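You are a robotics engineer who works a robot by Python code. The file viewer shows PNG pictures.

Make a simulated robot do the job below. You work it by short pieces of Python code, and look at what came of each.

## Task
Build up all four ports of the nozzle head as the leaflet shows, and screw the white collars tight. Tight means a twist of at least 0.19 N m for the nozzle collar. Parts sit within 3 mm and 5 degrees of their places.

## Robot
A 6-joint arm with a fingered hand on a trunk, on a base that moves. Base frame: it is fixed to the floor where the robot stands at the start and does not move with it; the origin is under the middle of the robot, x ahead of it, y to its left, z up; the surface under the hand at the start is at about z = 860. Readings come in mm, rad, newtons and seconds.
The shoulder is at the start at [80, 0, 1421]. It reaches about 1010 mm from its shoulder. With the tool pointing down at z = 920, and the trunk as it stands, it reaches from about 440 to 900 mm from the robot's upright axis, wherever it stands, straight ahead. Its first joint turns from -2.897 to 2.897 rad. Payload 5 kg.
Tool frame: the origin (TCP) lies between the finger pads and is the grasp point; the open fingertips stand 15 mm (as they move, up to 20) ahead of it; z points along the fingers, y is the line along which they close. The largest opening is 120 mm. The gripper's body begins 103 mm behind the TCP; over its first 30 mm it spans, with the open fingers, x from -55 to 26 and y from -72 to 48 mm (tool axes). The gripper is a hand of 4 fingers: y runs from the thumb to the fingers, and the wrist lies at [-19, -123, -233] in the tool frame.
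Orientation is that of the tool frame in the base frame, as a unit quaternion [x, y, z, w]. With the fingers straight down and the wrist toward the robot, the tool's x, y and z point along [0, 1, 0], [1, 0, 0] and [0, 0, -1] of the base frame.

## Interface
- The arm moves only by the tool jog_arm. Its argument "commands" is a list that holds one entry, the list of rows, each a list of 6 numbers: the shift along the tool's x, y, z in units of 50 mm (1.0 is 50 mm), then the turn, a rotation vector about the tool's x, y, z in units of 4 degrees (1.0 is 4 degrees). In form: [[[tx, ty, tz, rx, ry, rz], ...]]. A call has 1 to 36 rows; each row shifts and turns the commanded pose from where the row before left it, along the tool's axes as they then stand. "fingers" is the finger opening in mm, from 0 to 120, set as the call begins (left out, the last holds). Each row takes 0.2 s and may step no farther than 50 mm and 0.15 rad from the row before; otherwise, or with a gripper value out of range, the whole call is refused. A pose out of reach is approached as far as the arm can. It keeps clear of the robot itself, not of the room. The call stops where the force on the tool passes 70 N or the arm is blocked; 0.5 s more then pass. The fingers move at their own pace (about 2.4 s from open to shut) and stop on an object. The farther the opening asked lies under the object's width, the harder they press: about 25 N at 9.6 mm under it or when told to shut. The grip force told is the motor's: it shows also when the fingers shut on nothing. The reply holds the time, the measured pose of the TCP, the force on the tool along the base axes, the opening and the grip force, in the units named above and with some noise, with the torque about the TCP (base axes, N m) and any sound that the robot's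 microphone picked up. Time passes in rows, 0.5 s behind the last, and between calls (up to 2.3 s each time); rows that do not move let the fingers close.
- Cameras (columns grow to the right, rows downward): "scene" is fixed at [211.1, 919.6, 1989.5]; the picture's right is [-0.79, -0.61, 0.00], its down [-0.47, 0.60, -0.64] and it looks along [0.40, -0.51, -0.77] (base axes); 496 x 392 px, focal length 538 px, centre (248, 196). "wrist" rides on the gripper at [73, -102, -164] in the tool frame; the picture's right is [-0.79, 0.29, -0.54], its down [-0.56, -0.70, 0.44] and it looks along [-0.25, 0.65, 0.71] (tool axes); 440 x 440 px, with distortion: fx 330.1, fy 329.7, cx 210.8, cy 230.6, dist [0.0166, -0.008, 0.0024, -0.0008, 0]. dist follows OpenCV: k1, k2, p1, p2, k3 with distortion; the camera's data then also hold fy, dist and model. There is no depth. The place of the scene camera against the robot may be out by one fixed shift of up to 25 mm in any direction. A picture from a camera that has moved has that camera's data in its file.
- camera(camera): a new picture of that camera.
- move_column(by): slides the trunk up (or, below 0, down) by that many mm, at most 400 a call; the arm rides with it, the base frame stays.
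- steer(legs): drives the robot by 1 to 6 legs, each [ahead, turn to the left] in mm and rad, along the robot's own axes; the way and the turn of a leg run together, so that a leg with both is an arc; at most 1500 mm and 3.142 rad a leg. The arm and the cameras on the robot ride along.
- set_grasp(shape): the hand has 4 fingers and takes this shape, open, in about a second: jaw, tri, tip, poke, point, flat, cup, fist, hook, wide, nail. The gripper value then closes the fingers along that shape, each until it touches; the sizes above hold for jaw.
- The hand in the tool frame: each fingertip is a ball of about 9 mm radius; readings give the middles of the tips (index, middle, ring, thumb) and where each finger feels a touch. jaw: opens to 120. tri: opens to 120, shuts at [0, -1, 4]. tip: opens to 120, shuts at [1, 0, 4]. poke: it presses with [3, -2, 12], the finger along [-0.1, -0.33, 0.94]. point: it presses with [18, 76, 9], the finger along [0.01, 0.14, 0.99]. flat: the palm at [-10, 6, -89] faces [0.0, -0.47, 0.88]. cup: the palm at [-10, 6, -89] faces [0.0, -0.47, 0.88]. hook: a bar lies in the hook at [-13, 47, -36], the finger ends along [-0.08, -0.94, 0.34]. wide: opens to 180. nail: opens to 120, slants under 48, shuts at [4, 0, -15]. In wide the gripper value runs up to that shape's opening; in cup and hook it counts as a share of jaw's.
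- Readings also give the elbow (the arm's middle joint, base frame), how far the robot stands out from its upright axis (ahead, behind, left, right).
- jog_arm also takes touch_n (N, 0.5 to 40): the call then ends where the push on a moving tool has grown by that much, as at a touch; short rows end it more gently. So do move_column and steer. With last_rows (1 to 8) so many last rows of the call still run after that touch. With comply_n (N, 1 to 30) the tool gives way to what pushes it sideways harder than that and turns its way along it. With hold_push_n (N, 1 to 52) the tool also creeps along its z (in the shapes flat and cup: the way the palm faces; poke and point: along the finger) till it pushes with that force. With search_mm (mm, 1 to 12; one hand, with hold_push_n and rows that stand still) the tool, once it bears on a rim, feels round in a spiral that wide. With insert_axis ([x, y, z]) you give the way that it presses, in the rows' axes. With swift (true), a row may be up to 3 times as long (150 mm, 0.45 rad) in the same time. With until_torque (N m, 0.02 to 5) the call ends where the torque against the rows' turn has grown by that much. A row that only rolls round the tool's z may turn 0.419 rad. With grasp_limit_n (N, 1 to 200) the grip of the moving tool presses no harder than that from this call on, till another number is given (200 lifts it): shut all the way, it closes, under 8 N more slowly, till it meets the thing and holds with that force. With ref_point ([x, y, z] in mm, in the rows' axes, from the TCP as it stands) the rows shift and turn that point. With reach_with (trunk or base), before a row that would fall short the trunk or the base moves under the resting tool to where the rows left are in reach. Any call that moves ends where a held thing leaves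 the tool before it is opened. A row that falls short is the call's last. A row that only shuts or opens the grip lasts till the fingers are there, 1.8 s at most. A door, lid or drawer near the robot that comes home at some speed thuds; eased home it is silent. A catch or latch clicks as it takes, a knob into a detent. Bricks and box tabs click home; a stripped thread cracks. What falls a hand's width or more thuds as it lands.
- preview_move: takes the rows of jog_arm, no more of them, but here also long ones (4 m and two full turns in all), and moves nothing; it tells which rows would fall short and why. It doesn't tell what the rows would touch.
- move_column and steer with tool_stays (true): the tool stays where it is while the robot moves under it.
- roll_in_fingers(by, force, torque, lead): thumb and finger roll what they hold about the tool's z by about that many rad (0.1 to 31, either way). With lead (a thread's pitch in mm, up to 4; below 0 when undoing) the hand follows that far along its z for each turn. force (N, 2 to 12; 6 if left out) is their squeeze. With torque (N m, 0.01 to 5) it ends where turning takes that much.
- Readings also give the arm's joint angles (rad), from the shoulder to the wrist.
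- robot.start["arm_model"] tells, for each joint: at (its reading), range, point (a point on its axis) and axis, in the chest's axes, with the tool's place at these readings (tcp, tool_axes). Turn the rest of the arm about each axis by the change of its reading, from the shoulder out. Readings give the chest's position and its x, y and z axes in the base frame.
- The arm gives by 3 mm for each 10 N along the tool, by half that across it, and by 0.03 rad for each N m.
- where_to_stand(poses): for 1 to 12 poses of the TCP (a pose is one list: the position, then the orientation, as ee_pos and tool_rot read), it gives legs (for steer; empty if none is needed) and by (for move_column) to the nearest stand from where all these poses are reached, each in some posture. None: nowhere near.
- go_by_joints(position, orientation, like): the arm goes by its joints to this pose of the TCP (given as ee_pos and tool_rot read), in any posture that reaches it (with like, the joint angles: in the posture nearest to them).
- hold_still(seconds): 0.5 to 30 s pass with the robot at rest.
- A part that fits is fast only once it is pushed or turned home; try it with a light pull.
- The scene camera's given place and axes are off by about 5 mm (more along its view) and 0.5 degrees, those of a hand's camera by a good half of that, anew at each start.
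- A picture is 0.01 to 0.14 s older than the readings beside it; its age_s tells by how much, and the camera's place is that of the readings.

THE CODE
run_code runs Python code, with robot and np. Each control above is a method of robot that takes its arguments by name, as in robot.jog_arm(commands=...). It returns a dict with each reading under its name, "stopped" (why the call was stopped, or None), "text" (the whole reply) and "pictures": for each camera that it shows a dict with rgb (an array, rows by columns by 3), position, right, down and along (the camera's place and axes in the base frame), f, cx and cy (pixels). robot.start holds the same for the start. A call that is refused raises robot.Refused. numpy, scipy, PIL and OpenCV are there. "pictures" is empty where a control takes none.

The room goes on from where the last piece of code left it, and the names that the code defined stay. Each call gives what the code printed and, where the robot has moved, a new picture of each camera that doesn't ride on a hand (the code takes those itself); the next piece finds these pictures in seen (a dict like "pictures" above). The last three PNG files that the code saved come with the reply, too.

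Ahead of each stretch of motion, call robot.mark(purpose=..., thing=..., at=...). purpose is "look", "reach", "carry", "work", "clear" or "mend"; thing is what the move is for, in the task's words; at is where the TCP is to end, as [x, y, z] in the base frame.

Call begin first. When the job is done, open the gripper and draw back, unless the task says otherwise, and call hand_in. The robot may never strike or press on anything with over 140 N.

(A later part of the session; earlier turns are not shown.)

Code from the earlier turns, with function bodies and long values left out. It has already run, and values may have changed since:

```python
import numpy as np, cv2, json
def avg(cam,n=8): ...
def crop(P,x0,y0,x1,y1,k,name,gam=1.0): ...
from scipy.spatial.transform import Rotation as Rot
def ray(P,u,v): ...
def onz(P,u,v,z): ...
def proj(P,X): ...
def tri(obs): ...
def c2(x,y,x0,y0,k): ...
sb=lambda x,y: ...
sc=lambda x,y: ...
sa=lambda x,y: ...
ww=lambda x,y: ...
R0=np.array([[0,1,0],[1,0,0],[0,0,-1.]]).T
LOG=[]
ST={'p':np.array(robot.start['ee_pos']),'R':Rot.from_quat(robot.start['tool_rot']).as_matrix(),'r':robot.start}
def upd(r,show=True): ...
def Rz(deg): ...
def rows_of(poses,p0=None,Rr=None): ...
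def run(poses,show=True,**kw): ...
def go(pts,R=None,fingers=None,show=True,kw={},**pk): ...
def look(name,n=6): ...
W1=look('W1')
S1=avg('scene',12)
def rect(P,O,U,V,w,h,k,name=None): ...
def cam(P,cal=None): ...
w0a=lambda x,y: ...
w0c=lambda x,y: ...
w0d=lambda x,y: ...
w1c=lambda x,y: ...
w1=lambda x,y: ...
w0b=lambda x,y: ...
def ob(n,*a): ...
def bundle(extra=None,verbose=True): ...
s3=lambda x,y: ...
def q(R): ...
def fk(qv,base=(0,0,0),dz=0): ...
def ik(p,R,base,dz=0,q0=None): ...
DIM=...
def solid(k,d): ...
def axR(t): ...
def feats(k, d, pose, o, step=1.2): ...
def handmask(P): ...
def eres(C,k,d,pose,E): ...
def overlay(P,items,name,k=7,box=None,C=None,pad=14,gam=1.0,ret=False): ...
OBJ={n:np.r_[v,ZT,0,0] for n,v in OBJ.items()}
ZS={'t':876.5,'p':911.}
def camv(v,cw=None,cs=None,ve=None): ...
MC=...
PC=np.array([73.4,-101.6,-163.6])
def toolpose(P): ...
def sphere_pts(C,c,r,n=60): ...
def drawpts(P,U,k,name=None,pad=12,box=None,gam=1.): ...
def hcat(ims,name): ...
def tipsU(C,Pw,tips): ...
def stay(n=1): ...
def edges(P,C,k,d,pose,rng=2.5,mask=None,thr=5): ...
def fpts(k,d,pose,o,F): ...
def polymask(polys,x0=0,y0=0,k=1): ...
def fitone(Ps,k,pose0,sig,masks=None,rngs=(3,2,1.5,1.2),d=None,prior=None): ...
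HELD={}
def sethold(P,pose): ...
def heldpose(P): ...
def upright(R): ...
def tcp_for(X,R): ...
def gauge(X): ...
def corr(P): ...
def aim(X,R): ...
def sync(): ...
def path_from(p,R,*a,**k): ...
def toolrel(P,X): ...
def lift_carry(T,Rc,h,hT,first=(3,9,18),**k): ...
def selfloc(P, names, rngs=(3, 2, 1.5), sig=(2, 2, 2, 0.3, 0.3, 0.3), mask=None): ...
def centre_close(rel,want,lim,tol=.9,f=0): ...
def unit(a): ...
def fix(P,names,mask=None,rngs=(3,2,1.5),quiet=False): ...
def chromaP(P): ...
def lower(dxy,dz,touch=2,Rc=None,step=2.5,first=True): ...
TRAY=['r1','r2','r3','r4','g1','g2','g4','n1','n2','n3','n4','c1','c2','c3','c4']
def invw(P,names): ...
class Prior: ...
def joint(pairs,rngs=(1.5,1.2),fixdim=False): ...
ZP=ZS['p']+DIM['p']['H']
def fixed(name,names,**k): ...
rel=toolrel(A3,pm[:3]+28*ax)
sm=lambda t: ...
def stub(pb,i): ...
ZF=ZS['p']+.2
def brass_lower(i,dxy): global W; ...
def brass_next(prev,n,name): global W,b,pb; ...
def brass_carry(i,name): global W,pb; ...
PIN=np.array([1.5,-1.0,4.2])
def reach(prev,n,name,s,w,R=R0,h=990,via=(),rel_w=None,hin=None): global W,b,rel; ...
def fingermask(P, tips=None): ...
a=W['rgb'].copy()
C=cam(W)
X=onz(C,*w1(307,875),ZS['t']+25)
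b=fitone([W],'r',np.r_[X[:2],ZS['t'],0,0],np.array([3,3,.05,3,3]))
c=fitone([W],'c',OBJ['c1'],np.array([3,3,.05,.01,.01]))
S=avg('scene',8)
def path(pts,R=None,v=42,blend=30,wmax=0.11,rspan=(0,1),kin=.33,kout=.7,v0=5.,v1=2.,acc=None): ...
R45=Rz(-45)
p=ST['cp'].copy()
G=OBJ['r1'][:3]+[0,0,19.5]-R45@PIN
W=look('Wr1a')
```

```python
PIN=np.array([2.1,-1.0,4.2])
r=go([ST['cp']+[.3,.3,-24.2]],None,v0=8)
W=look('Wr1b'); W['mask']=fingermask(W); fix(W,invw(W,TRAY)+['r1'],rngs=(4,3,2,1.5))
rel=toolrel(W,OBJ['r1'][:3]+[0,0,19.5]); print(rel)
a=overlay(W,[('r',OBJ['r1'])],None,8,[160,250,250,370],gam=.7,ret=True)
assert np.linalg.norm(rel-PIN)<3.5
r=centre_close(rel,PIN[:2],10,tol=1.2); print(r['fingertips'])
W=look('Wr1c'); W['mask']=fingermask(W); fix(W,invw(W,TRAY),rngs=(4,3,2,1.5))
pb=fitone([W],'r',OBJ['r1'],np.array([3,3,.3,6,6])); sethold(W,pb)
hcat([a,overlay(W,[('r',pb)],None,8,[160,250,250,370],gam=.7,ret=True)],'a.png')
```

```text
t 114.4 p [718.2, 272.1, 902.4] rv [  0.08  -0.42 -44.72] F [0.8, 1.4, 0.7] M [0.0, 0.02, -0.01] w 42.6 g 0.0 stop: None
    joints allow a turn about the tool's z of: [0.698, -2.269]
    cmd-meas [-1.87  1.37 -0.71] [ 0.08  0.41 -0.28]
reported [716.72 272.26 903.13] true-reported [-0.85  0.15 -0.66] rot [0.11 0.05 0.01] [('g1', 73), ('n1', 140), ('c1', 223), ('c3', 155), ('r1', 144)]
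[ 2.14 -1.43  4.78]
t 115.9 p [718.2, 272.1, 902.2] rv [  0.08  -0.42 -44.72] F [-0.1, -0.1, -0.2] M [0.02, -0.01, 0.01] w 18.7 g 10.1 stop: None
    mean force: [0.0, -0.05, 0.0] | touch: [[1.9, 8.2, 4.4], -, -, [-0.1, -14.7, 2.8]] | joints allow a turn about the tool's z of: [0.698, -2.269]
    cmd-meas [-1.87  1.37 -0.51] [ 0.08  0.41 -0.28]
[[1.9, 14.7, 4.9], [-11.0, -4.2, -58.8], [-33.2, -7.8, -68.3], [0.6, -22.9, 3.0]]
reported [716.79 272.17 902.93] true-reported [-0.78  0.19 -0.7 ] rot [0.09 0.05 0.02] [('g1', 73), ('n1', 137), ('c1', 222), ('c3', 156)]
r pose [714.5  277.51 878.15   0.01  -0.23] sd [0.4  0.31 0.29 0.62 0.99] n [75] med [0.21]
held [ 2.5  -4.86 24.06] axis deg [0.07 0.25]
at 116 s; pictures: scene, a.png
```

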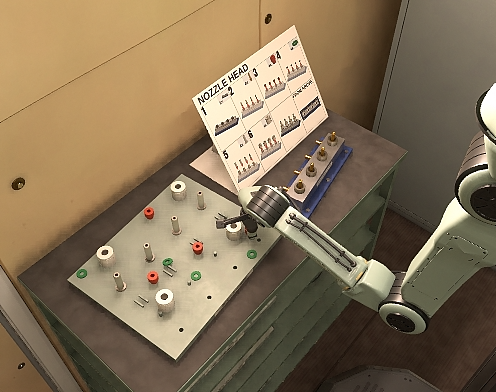

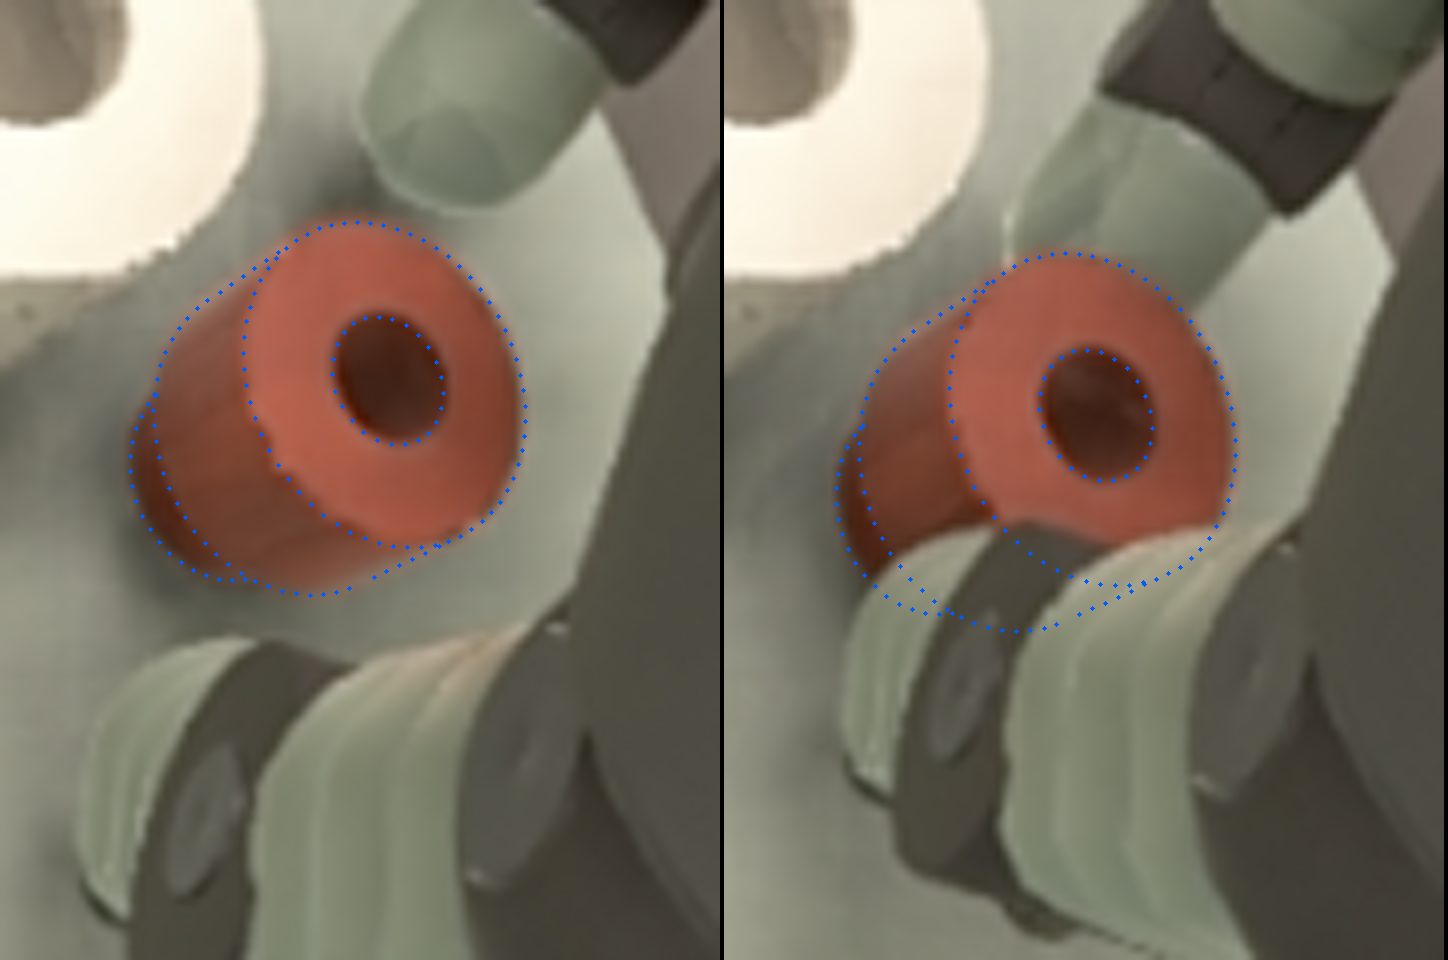

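```python
ZB=ZF+DIM['b']['H']
def carry(i,name,k,zb,R=R0,h=1000,via=(),hT=None,lift=None):
    global pb,W
    assert ST['r']['gripper_force']>3 and 'touch' in ST['r']['text']
    Rt=upright(R); T=tcp_for([*OBJ['p%d'%i][:2],zb],Rt)
    robot.mark(purpose='carry',thing='%s to port %d'%(name,i),at=T.tolist())
    p=ST['cp'].copy()
    r=go([np.r_[p[:2],h],*via,np.r_[T[:2],hT or max(h,T[2]+30)],T],Rt,blend=40,rspan=(.15,.75),v0=4,kin=.36)
    return inspect_port(i,k)
def silh(P,k,pose,grow=2):
    C=cam(P); U=[]
    for r_,z0,z1 in solid(k,DIM[k]):
        t=np.arange(40)*np.pi/20; X=np.concatenate([np.c_[r_*np.cos(t),r_*np.sin(t),0*t+z] for z in (z0,z1)])@axR(pose[3:5]).T+pose[:3]
        U.append(cv2.convexHull(np.round(proj(C,X)).astype(np.int32)))
    m=np.zeros((440,440),np.uint8)
    for u in U: cv2.fillPoly(m,[u],1)
    return cv2.dilate(m,np.ones((2*grow+1,)*2,np.uint8))>0 if grow else m>0
STACK={i:['B%d'%i] for i in range(1,5)}
def inspect_port(i,k,sig=(3,3,.2,6,6)):
    global pb,W,FM
    W=look('Wp%s%d_%d'%(k,i,len(LOG))); FM=fingermask(W); m=FM|silh(W,k,heldpose(W),3)
    for j in range(1,5):
        for n in STACK[j]:
            if (OBJ[n][:3]-W['position'])@W['along']>60:
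                po=OBJ[n].copy(); kk=n[0].lower()
                if kk=='b': m|=silh_stem(W,po)
                else: m|=silh(W,kk,po,1) if kk!='r' else silh_up(W,po)
    W['mask']=m
    fix(W,['p%d'%j for j in (i-1,i,i+1) if 1<=j<=4]+invw(W,TRAY))
    pb=fitone([W],k,heldpose(W),np.array(sig),[FM]); sethold(W,pb)
    print('off',pb[:2]-OBJ['p%d'%i][:2],'cmd-true',ST['cp']-toolpose(W)[0])
    overlay(W,[(k,pb),('p',OBJ['p%d'%i])]+[(n[0].lower(),OBJ[n]) for n in STACK[i]],'a.png',9,[120,245,255,375],gam=.7)
def cylmask(P,pose,r_,z0,z1,grow=1):
    t=np.arange(40)*np.pi/20; X=np.concatenate([np.c_[r_*np.cos(t),r_*np.sin(t),0*t+z] for z in (z0,z1)])@axR(pose[3:5]).T+pose[:3]
    m=np.zeros((440,440),np.uint8); cv2.fillPoly(m,[cv2.convexHull(np.round(np.clip(proj(cam(P),X),-2000,2000)).astype(np.int32))],1)
    return cv2.dilate(m,np.ones((2*grow+1,)*2,np.uint8))>0
silh_stem=lambda P,po:cylmask(P,po,4.2,8,36.3,2)
silh_up=lambda P,po:cylmask(P,po,12.4,11.3,25,1)
carry(4,'red bush 1','r',ZB+5)
```

```text
t 120.0 p [717.3, -103.1, 975.1] rv [ 0.08 -0.24 -0.32] F [-0.1, -0.1, 0.9] M [0.01, 0.01, -0.02] w 16.5 g 10.3 stop: None
    touch: [[2.2, 9.2, 5.8], -, -, [1.1, -14.5, 4.3]] | joints allow a turn about the tool's z of: [2.269, -1.222]
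    cmd-meas [-0.47  1.27  0.15] [-0.01 -0.01  0.32]
reported [ 716.33 -102.94  976.  ] true-reported [ 0.73 -0.14  0.27] rot [-0.04 -0.16 -0.01] [('p3', 135), ('p4', 115)]
r pose [713.34 -99.88 952.17  -0.2   -1.3 ] sd [0.37 0.2  0.2  0.54 0.85] n [69] med [0.17]
held [ 3.17 -3.97 24.06] axis deg [ 0.26 -0.72]
off [ 1.27 -0.57] cmd-true [-0.24  1.26 -1.02]
at 120 s; pictures: scene, a.png
```

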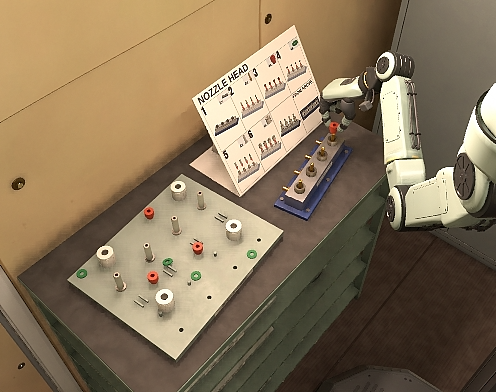

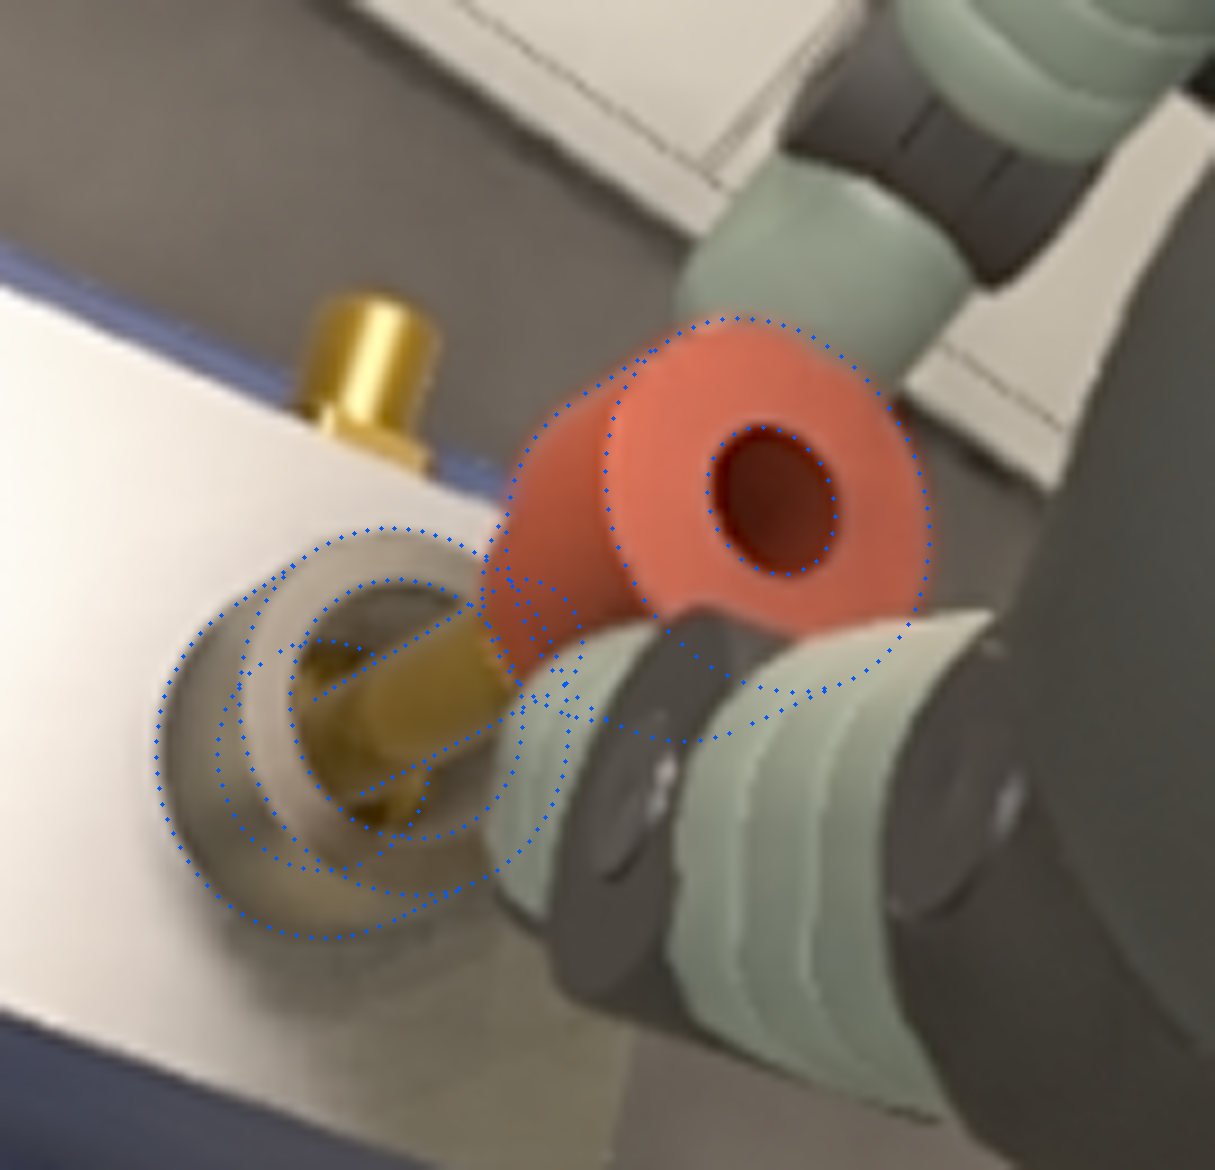

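```python
ZR=ZP-DIM['r']['h0']
def put(i,k,dxy,zend,touch=2,step=4,pre=2.5):
    global W
    p=ST['cp']+np.r_[dxy,0]; dz=pb[2]-zend; zs=[pre*.4,pre]; z=pre; s=1.5
    while z<dz-1e-6:
        z=min(dz,z+min(s,step,max(1.,(dz-z)/2.2))); s*=1.22; zs.append(z)
    r=run([(p+[0,0,-z],ST['cR']) for z in zs],touch_n=touch)
    if r['stopped']:
        if 'measured' in r['stopped']: sync()
        else: ST['cp']=np.r_[p[:2],ST['p'][2]]
    inspect_port(i,k)
    return r
r=put(4,'r',[-1.2,0],ZR-.7)
```

```text
t 123.0 p [715.8, -104.2, 949.6] rv [ 0.08 -0.41 -0.16] F [0.3, 0.1, 0.0] M [0.06, -0.03, 0.01] w 16.7 g 10.0 stop: stopped in row 12: the force on the tool changed by as much as was asked; the commanded pose now lies on the row's line, as far along as the tool got
    touch: [[1.7, 8.9, 4.7], -, -, [0.6, -15.4, 3.6]] | joints allow a turn about the tool's z of: [2.443, -1.571] | stopped in row 12: the force on the tool changed by as much as was asked; the commanded pose now lies on the row's line, as far along as the tool got
    cmd-meas [ -0.17   2.37 -12.82] [-0.01  0.15  0.16]
reported [ 715.45 -102.63  949.8 ] true-reported [ 0.65 -0.13  0.26] rot [-0.03 -0.16 -0.23] [('p3', 140), ('p4', 56), ('g4', 8)]
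r pose [711.8  -99.72 925.98  -0.39  -0.38] sd [0.55 0.31 0.2  0.76 1.19] n [62] med [0.25]
held [ 3.03 -4.56 24.03] axis deg [0.36 0.18]
off [-0.28 -0.42] cmd-true [-0.48  0.93 -0.46]
at 123 s; pictures: scene, a.png
```

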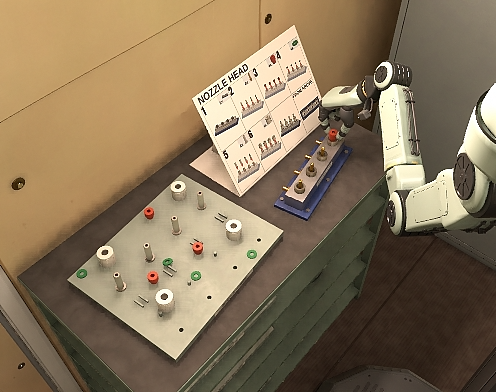

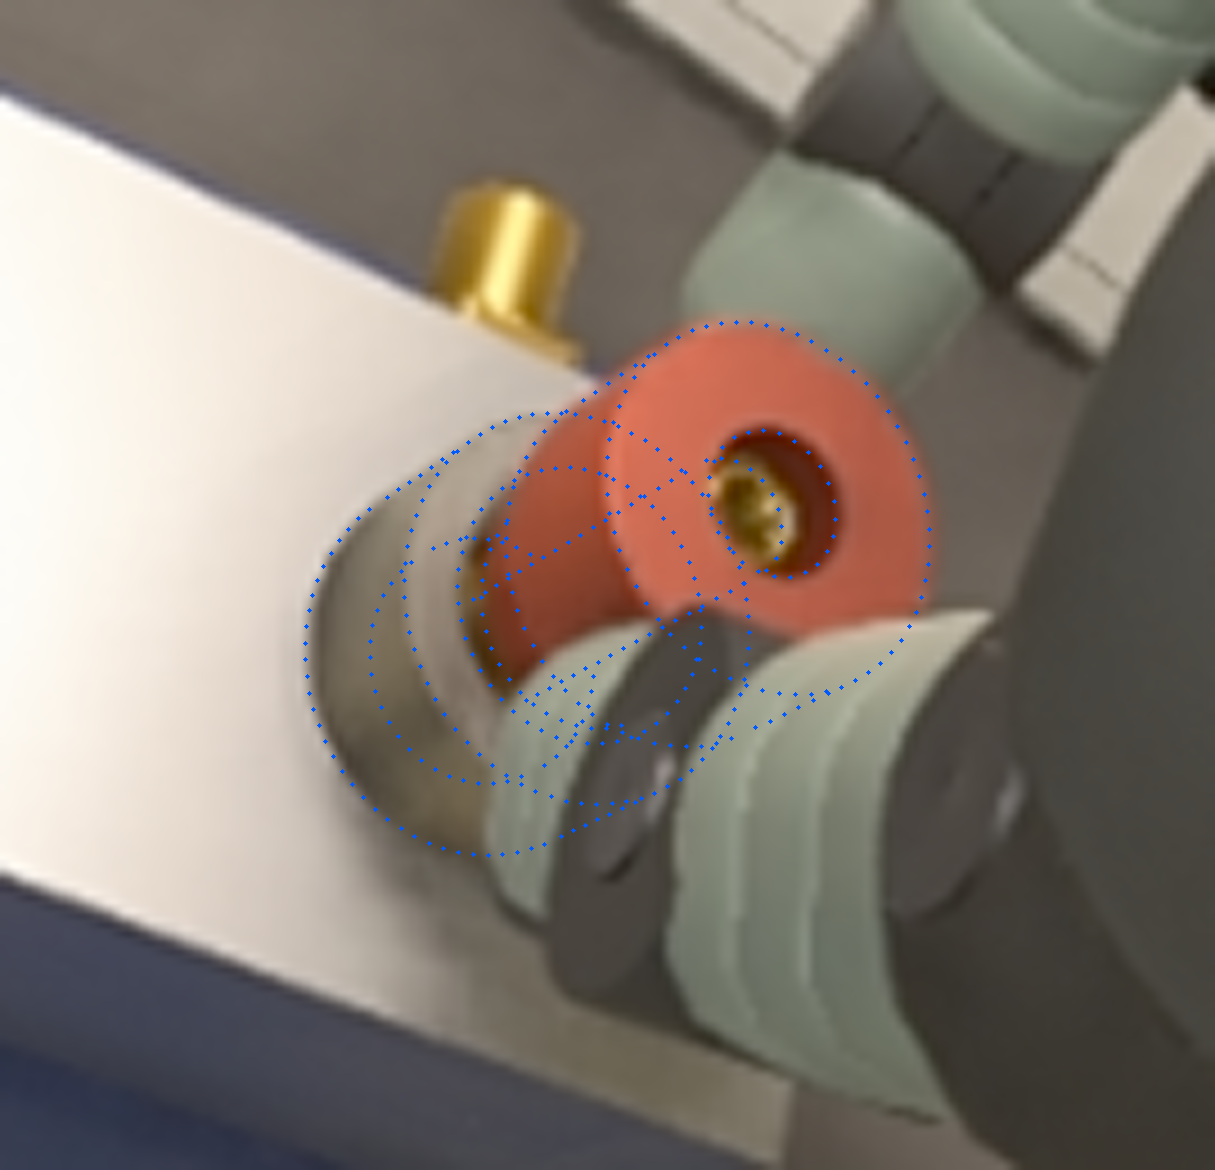

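```python
r=put(4,'r',[.2,.3],ZR-.7,touch=3,pre=1.5)
```

```text
t 125.0 p [715.8, -103.0, 938.6] rv [ 0.08 -0.41 -0.16] F [-1.2, 0.4, 2.7] M [0.0, 0.03, 0.04] w 16.7 g 10.3 stop: None
    touch: [[1.0, 9.6, 5.5], -, -, [1.7, -15.2, 4.1]] | joints allow a turn about the tool's z of: [2.443, -1.571]
    cmd-meas [ 0.03  1.47 -1.28] [-0.01  0.15  0.16]
reported [ 716.55 -102.09  937.96] true-reported [ 0.06 -0.22  0.29] rot [-0.02 -0.01 -0.02] [('p3', 136), ('p4', 24), ('g4', 8)]
r pose [712.29 -99.45 914.19  -0.57   0.17] sd [0.46 0.24 0.2  0.64 1.04] n [65] med [0.14]
held [ 2.84 -4.56 24.01] axis deg [0.59 0.69]
off [ 0.21 -0.15] cmd-true [-0.79  0.78 -0.93]
at 125 s; pictures: scene, a.png
```

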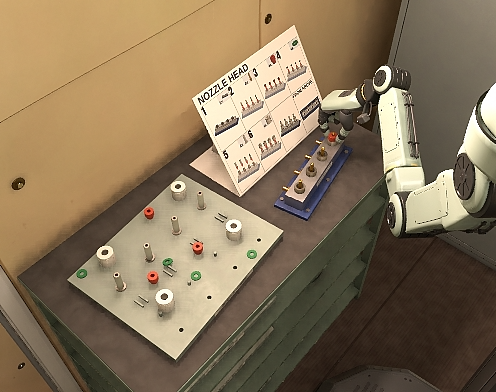

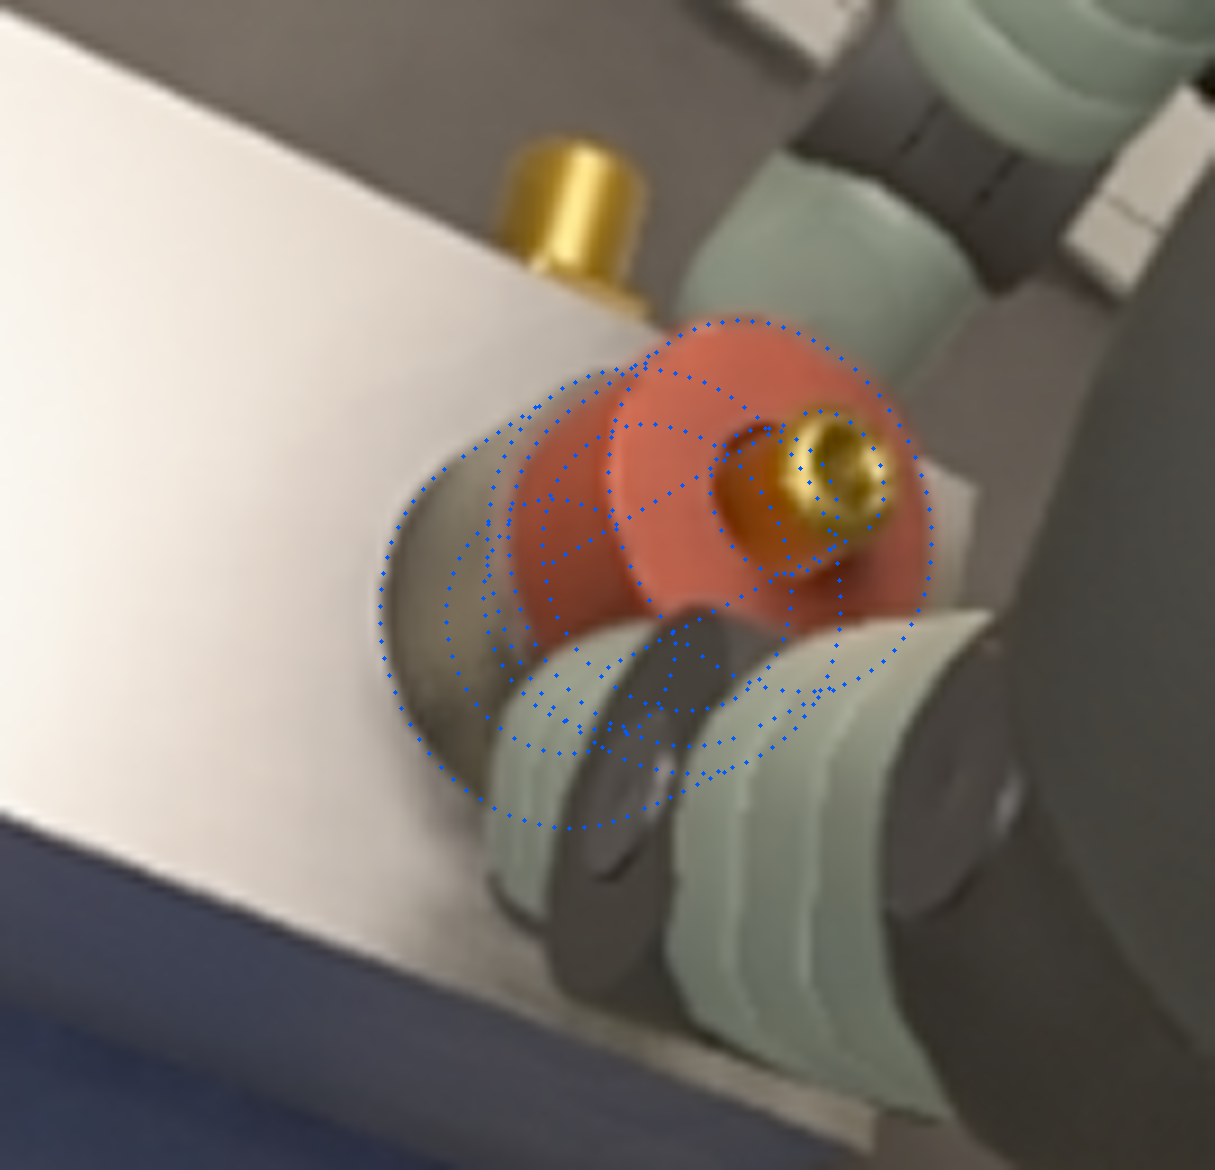

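```python
BIAS=np.array([-.6,.7,-.4]); PIN=np.array([2.0,-2.3,4.2])
def placed(i,k,z):
    n=k.upper()+str(i); OBJ[n]=np.r_[OBJ['p%d'%i][:2],z,0,0]; STACK[i].append(n)
def reach(prev,n,name,s,w,R=R0,h=990,via=(),rel_w=None,hin=None,rspan=(.15,.75),up=0):
    global W,b,rel
    k=n[0]
    if prev:
        robot.mark(purpose='clear',thing=prev,at=(ST['cp']+[0,0,45]).tolist())
        r=run(stay(1),fingers=rel_w or w)
    G=OBJ[n][:3]+[0,0,s]-R@PIN
    robot.mark(purpose='reach',thing=name,at=G.tolist())
    p=ST['cp'].copy()
    r=go([np.r_[p[:2],max(h,p[2]+50)],*via,np.r_[G[:2]+BIAS[:2],hin or h],G+BIAS+[0,0,up]],R,fingers=w,blend=35,rspan=rspan)
    if n in TRAY: TRAY.remove(n)
    W=look('Wg'+n); W['mask']=fingermask(W); fix(W,invw(W,TRAY)+[n])
    b=fitone([W],k,OBJ[n],np.array([3,3,.05,.01,.01])); rel=toolrel(W,b[:3]+[0,0,s]); print('cmd-true',ST['cp']-toolpose(W)[0],'in tool',rel)
    overlay(W,[(k,b)],'a.png',7,[130,220,280,380],gam=.7)
def pinch(n,lim=10,tol=1.2,sig=(3,3,.3,6,6)):
    global W,pb
    k=n[0]; a=overlay(W,[(k,b)],None,7,[145,230,265,375],gam=.7,ret=True)
    assert np.linalg.norm((rel-PIN)[:2])<4 and abs(rel[2]-PIN[2])<2
    r=centre_close(rel,PIN[:2],lim,tol=tol)
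    if r['gripper_force']<3: r=run(stay(1))
    W=look('Wh'+n); W['mask']=fingermask(W); fix(W,invw(W,TRAY))
    pb=fitone([W],k,b,np.array(sig),rngs=(4,3,2,1.5,1.2)); sethold(W,pb)
    hcat([a,overlay(W,[(k,pb)],None,7,[145,230,265,375],gam=.7,ret=True)],'a.png')
placed(4,'r',ZR)
reach('red bush 1 in port 4','r2','red bush 2',19.5,43,h=995,rel_w=38)
pinch('r2')
```

```text
t 126.7 p [716.8, -102.5, 936.5] rv [ 0.08 -0.41 -0.16] F [-0.8, 0.0, 0.1] M [0.0, -0.02, -0.02] w 36.9 g 0.1 stop: None
    mean force: [-0.18, 0.12, 0.61] | joints allow a turn about the tool's z of: [2.443, -1.571]
    cmd-meas [-0.97  0.97  0.82] [-0.01  0.15  0.16]
t 131.6 p [786.2, 397.1, 901.2] rv [ 0.08 -0.41 -0.16] F [0.0, -0.5, 0.8] M [0.0, 0.01, 0.0] w 39.7 g 0.1 stop: None
    joints allow a turn about the tool's z of: [1.396, -2.094]
    cmd-meas [-2.08 -0.48  0.29] [-0.08  0.41  0.16]
reported [785.23 396.88 901.1 ] true-reported [ 0.04 -0.51  0.71] rot [-0.03  0.13  0.  ] [('r3', 151), ('r4', 159), ('g2', 87), ('n3', 141), ('c4', 207), ('r2', 143)]
r pose [782.46 397.91 878.19   0.    -0.  ] sd [0.08 0.07 0.05 0.01 0.01] n [141] med [0.22]
cmd-true [-1.13  0.26 -0.32] in tool [ 1.54 -2.83  4.1 ]
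t 133.3 p [786.2, 397.0, 901.0] rv [ 0.08 -0.41 -0.16] F [-0.2, -1.0, -0.5] M [0.0, -0.02, 0.0] w 17.1 g 9.8 stop: None
    mean force: [0.1, 0.05, -0.01] | touch: [[1.9, 10.0, 4.2], -, -, [-0.9, -13.6, 3.3]] | joints allow a turn about the tool's z of: [1.396, -2.094]
    cmd-meas [-2.08 -0.38  0.49] [-0.08  0.41  0.16]
reported [785.09 396.76 900.88] true-reported [ 0.11 -0.47  0.62] rot [-0.01  0.11  0.  ] [('r3', 151), ('r4', 158), ('g2', 87), ('n3', 140), ('c1', 118), ('c4', 205)]
r pose [781.88 397.86 878.17   1.11   1.91] sd [0.39 0.21 0.29 0.57 0.96] n [65] med [0.28]
held [ 1.58 -3.46 23.31] axis deg [-1.15  2.26]
at 133 s; pictures: scene, a.png
```

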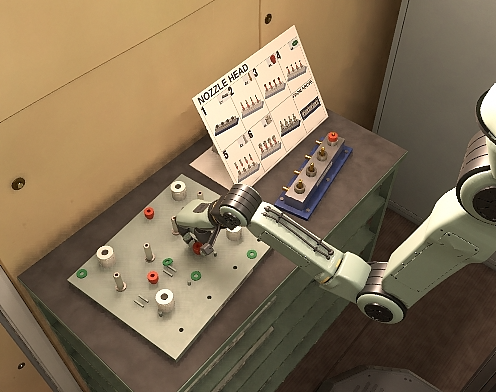

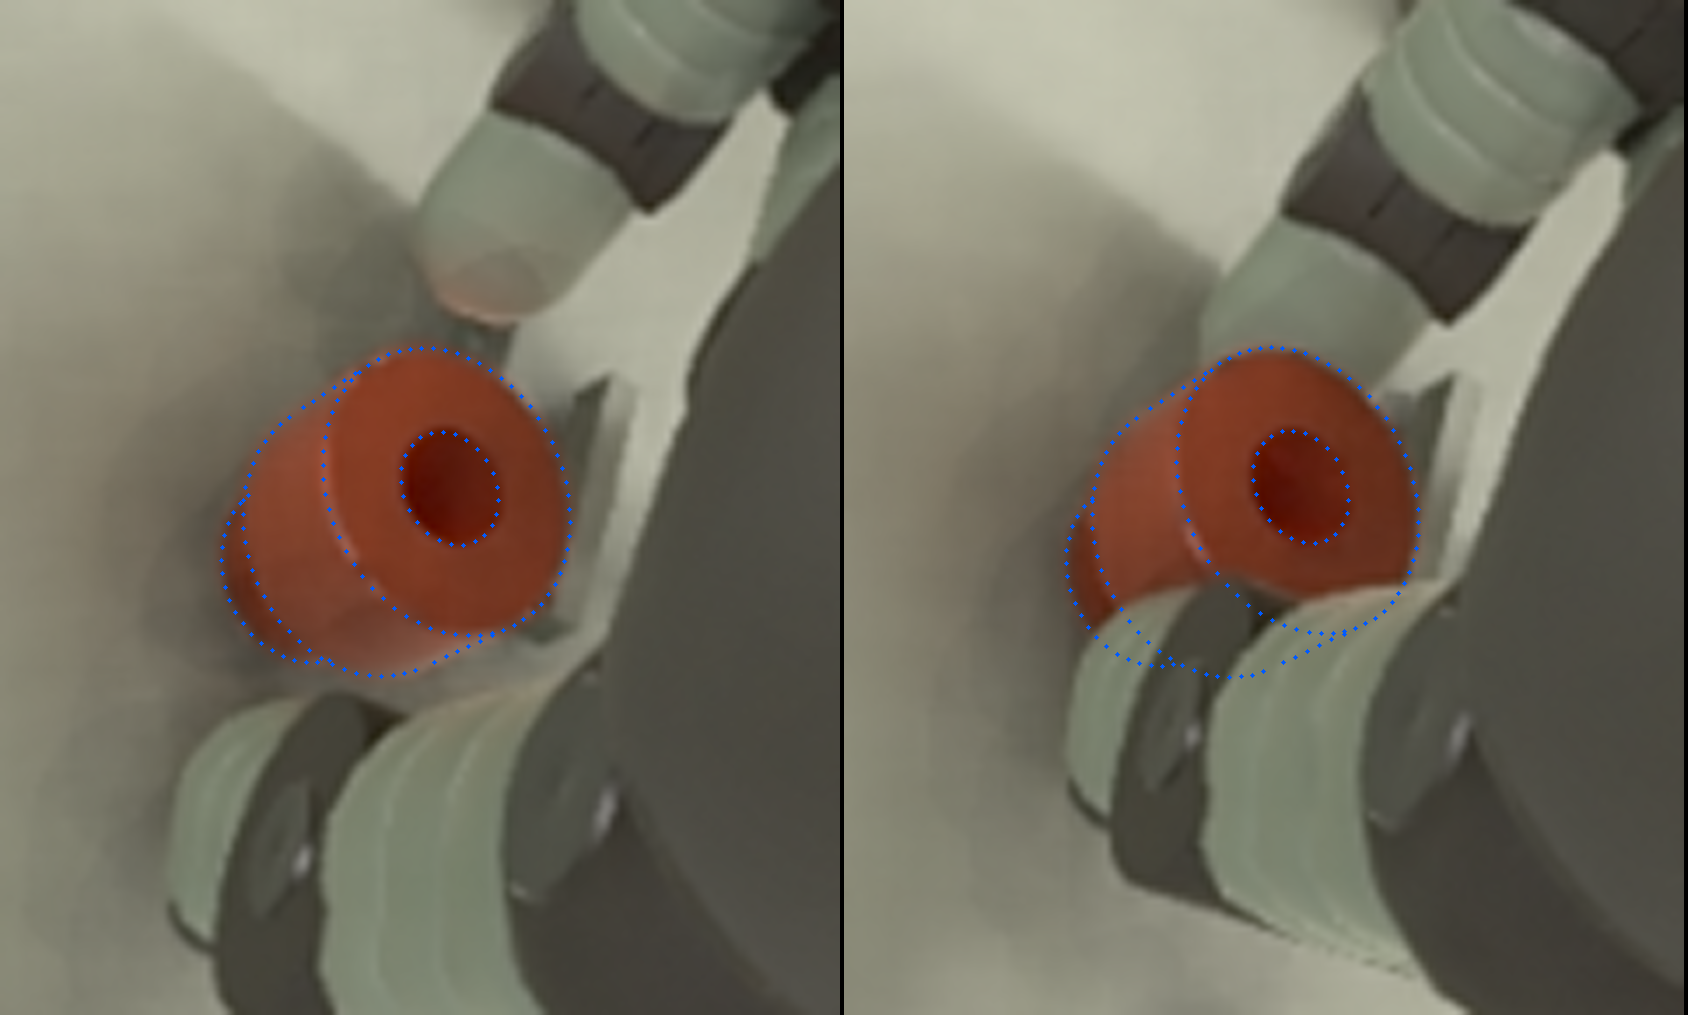

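```python
BIAS=np.array([-.8,.6,-.5])
def carry(i,name,k,zb,R=R0,h=1000,via=(),hT=None,rspan=(.15,.75)):
    global pb,W
    assert ST['r']['gripper_force']>3 and 'touch' in ST['r']['text']
    Rt=upright(R); T=tcp_for([*OBJ['p%d'%i][:2],zb],Rt)
    robot.mark(purpose='carry',thing='%s to port %d'%(name,i),at=T.tolist())
    p=ST['cp'].copy(); T=T+BIAS
    r=go([np.r_[p[:2],h],*via,np.r_[T[:2],hT or max(h,T[2]+30)],T],Rt,blend=40,rspan=rspan,v0=4,kin=.36)
    return inspect_port(i,k)
HELD['a']=unit(HELD['a']+[0,0,-1])
carry(3,'red bush 2','r',ZB+5)
```

```text
t 138.0 p [705.3, -33.6, 972.9] rv [-0.49 -1.3   0.16] F [-0.3, 0.4, -0.1] M [-0.02, 0.0, 0.03] w 16.2 g 10.4 stop: None
    touch: [[3.0, 9.9, 4.6], -, -, [0.3, -14.4, 3.8]] | joints allow a turn about the tool's z of: [1.92, -0.873]
    cmd-meas [-0.18  0.87  1.16] [-0.09  0.16 -0.16]
reported [705.17 -32.71 972.43] true-reported [ 0.62 -0.53  0.83] rot [-0.18 -0.18 -0.15] [('p2', 131), ('p3', 105)]
r pose [703.44 -31.38 949.87  -0.1   -1.34] sd [0.38 0.19 0.2  0.53 0.88] n [62] med [0.15]
held [ 2.14 -3.   23.29] axis deg [-0.57  0.23]
off [0.52 0.6 ] cmd-true [-0.68  0.53  0.79]
at 138 s; pictures: scene, a.png
```

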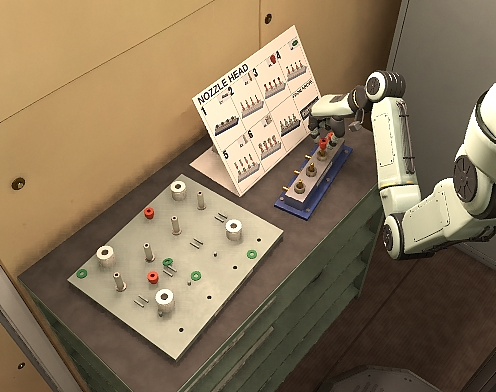

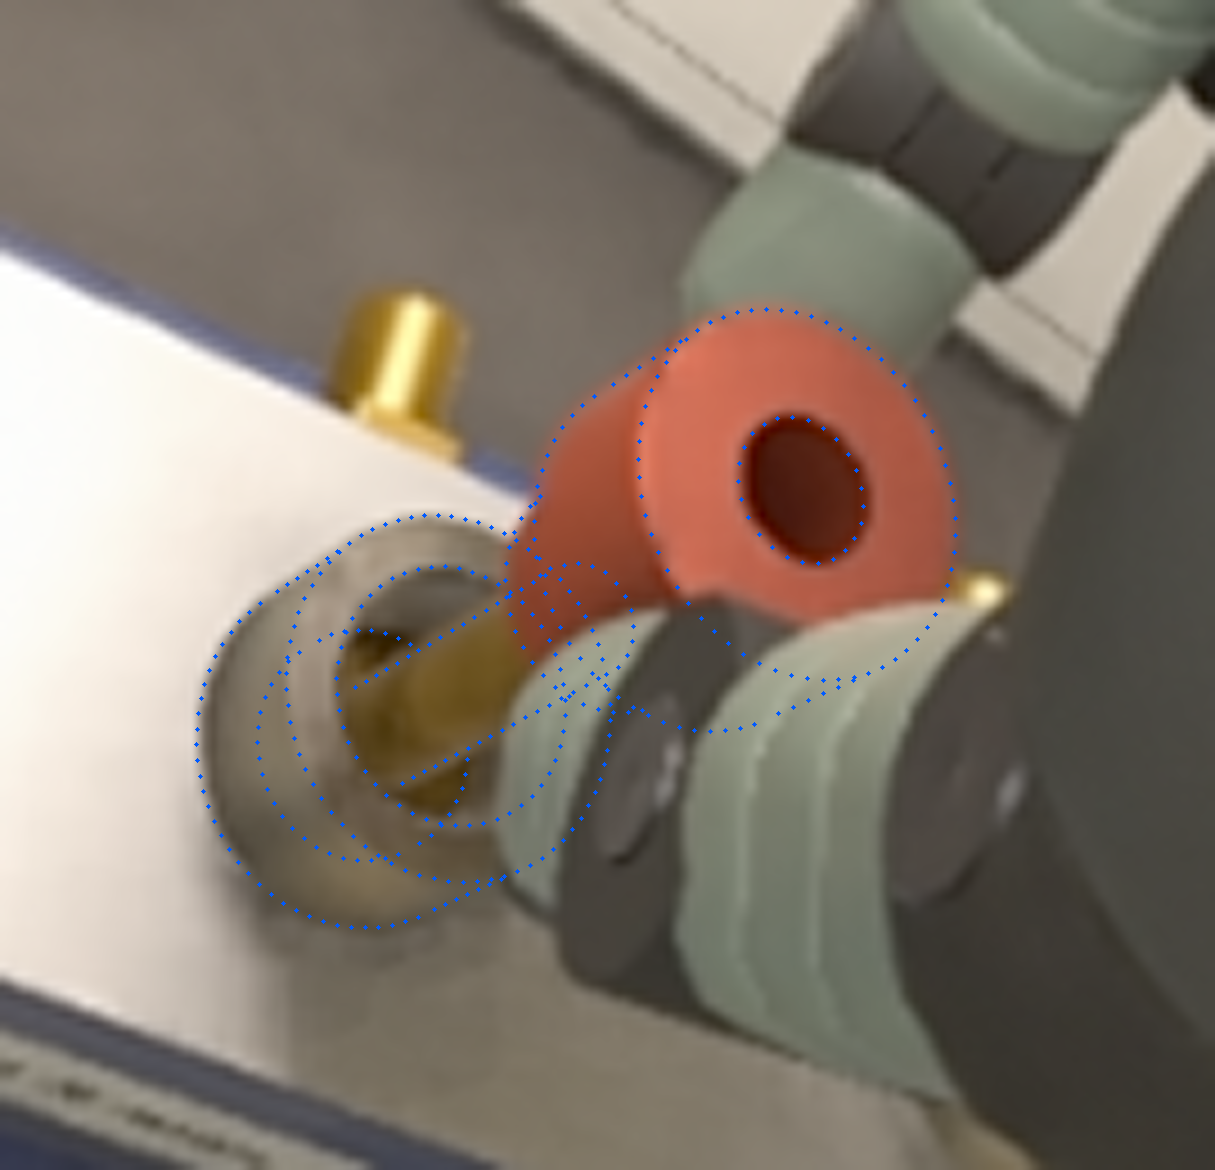

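```python
def put(i,k,zend,touch=3,step=4,pre=2.5,tgt=None,trust=.6):
    global W
    e=(ST['cp']-toolpose(W)[0]-BIAS)*trust
    tgt=OBJ['p%d'%i][:2] if tgt is None else tgt
    dxy=tgt-(pb[:2]+e[:2]); print('dxy',dxy)
    p=ST['cp']+np.r_[dxy,0]; dz=pb[2]+e[2]-zend; zs=[pre*.4,pre]; z=pre; s=1.5
    while z<dz-1e-6:
        z=min(dz,z+min(s,step,max(1.,(dz-z)/2.2))); s*=1.22; zs.append(z)
    r=run([(p+[0,0,-z],ST['cR']) for z in zs],touch_n=touch)
    if r['stopped']:
        if 'measured' in r['stopped']: sync()
        else: ST['cp']=np.r_[p[:2],ST['p'][2]]
    inspect_port(i,k)
    return r
r=put(3,'r',ZR-.7)
def sideview(S,Pw,x,name=None):
    p,R=toolpose(Pw); im=rect(cam(S),p+R@np.array([x,100,-150]),R@[0,-1,0],R@[0,0,1],200,180,4).copy()
    for y in range(-100,101,20): cv2.line(im,((100-y)*4,0),((100-y)*4,720),(0,90,255) if y else (255,0,0),1)
    for z in range(-140,31,20): cv2.line(im,(0,(z+150)*4),(800,(z+150)*4),(0,90,255) if z else (255,0,0),1)
    return im
hcat([sideview(S1,W1,0),sideview(S1,W1,-12)],'b.png')
```

```text
dxy [-0.59 -0.55]
t 141.3 p [705.7, -36.2, 936.9] rv [-0.32 -1.3   0.16] F [0.1, 0.8, 0.8] M [0.0, 0.03, 0.0] w 16.2 g 10.0 stop: None
    touch: [[2.3, 9.7, 5.3], -, -, [0.5, -12.8, 4.1]] | joints allow a turn about the tool's z of: [2.094, -1.047]
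    cmd-meas [-1.17  2.92  0.21] [-0.25  0.16 -0.17]
reported [704.78 -35.34 937.46] true-reported [ 0.6   0.76 -0.57] rot [-0.17  0.34 -0.24] [('p2', 138), ('p3', 25), ('r3', 26), ('n4', 15)]
r pose [702.08 -33.25 913.52  -1.52   1.55] sd [0.49 0.28 0.2  0.76 1.18] n [62] med [0.15]
held [ 1.61 -3.67 23.3 ] axis deg [0.84 2.52]
off [-0.84 -1.27] cmd-true [-0.82  1.31  0.21]
at 141 s; pictures: scene, a.png, b.png
```

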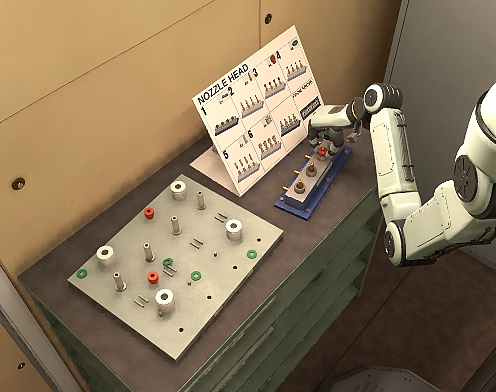

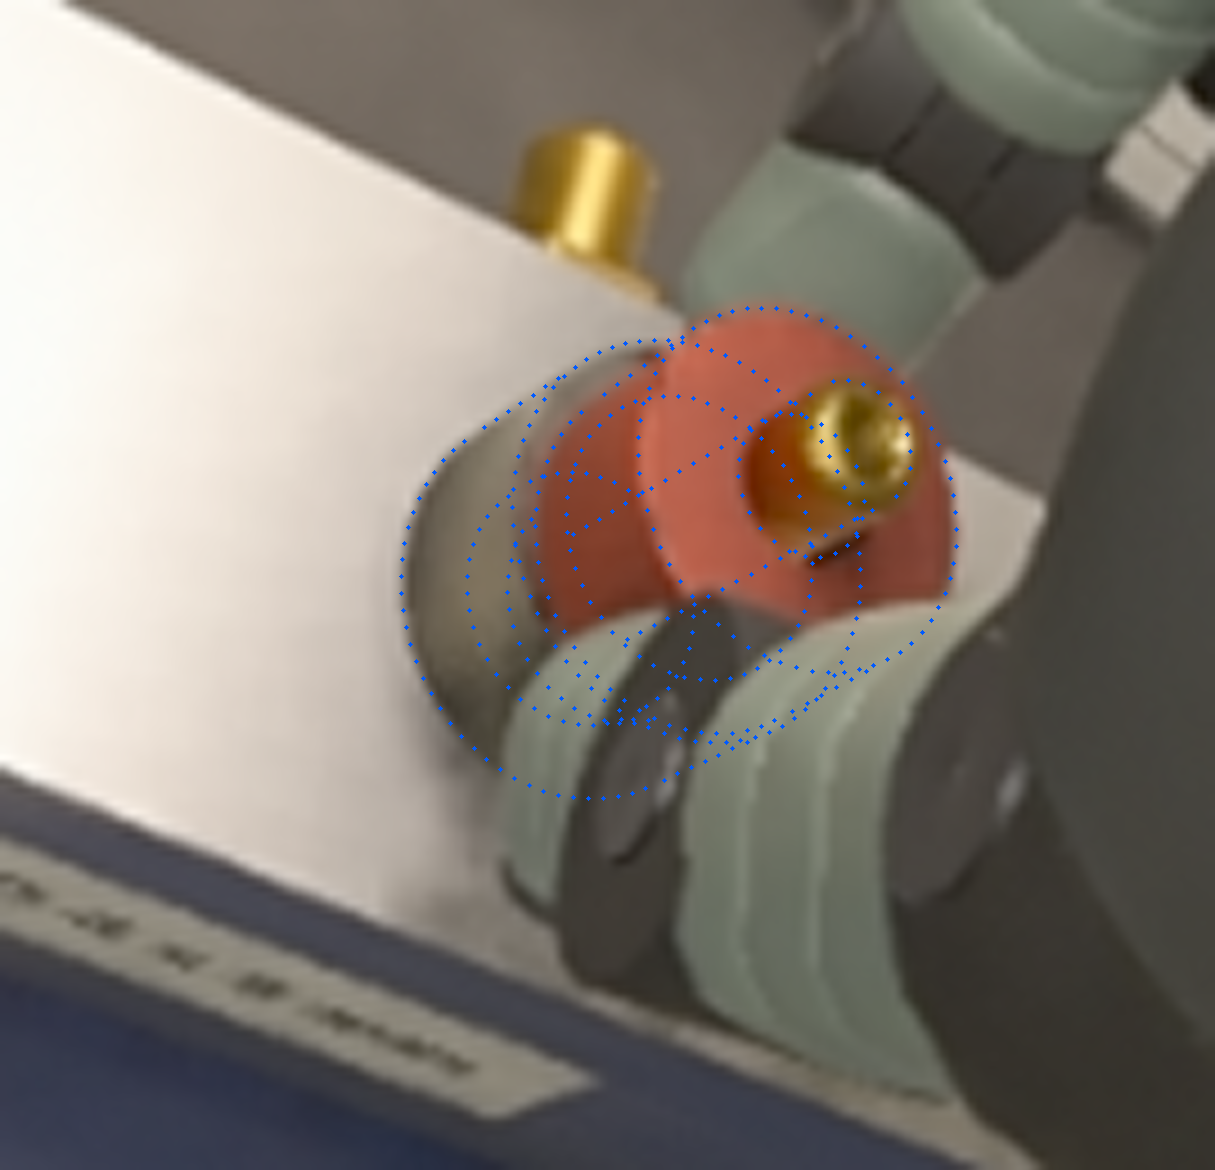

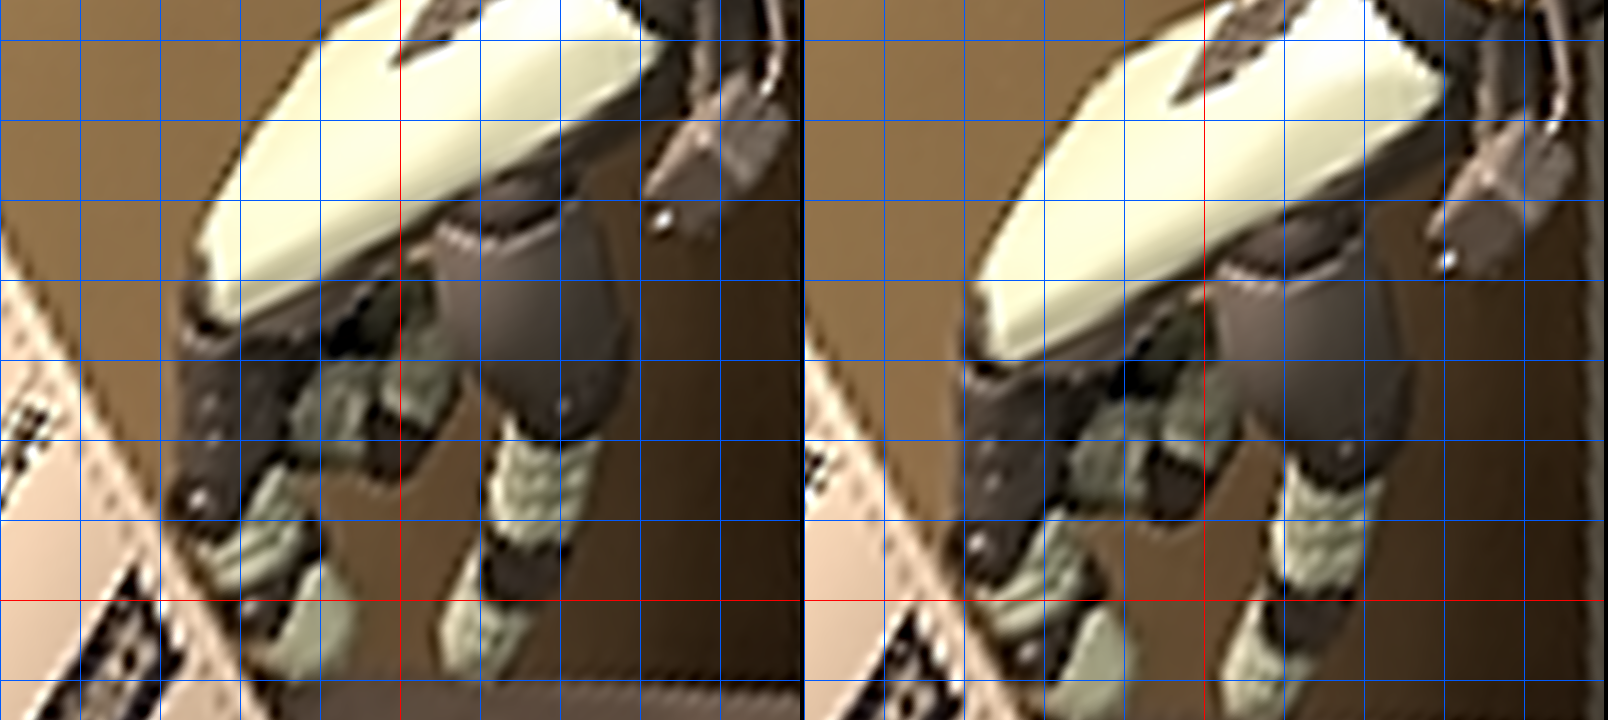

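```python
placed(3,'r',ZR)
reach('red bush 2 in port 3','r3','red bush 3',19.8,41,R=Rz(30),h=1000,rel_w=38,rspan=(.15,.7))
pinch('r3')
S=avg('scene',6); overlay(S,[(n[0],OBJ[n]) for n in TRAY]+[('r',OBJ['R%d'%i]) for i in (3,4)],'b.png',4,[60,120,360,365])
```

```text
t 142.8 p [705.7, -36.2, 936.5] rv [-0.32 -1.3   0.16] F [0.3, -0.3, -0.2] M [0.0, 0.0, -0.02] w 35.2 g 0.1 stop: None
    mean force: [-0.1, 0.02, 0.34] | joints allow a turn about the tool's z of: [2.094, -1.047]
    cmd-meas [-1.17  2.92  0.61] [-0.25  0.16 -0.17]
t 148.1 p [813.0, 523.3, 901.1] rv [-0.25 -0.25 29.74] F [0.2, -0.3, 0.1] M [-0.02, -0.04, 0.04] w 37.6 g 0.0 stop: None
    joints allow a turn about the tool's z of: [2.443, -1.92]
    cmd-meas [-0.46  1.45  0.59] [0.17 0.3  0.26]
reported [814.75 523.25 901.45] true-reported [0.03 1.22 0.6 ] rot [-0.    0.09  0.02] [('r4', 125), ('g4', 86), ('n4', 135), ('c2', 213), ('r3', 134)]
r pose [810.32 524.69 878.19  -0.    -0.  ] sd [0.08 0.07 0.05 0.01 0.01] n [133] med [0.2]
cmd-true [-2.23  0.27 -0.36] in tool [ 2.42 -3.76  4.04]
t 149.6 p [812.9, 523.2, 901.1] rv [-0.25 -0.25 29.74] F [-0.4, 0.4, -1.0] M [0.0, -0.03, -0.01] w 19.2 g 9.8 stop: None
    mean force: [0.1, 0.03, 0.04] | touch: [[0.1, 9.5, 5.1], -, -, [1.7, -14.2, 2.8]] | joints allow a turn about the tool's z of: [2.443, -1.92]
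    cmd-meas [-0.36  1.55  0.59] [0.17 0.3  0.26]
reported [814.65 523.22 901.55] true-reported [0.1  1.21 0.53] rot [0.   0.1  0.03] [('r4', 125), ('g4', 86), ('n4', 135), ('c2', 213)]
r pose [811.34 525.21 878.25   0.86  -0.54] sd [0.33 0.27 0.29 0.79 0.65] n [74] med [0.2]
held [ 2.47 -2.64 23.81] axis deg [-0.7 -0.7]
at 150 s; pictures: scene, a.png, b.png
```

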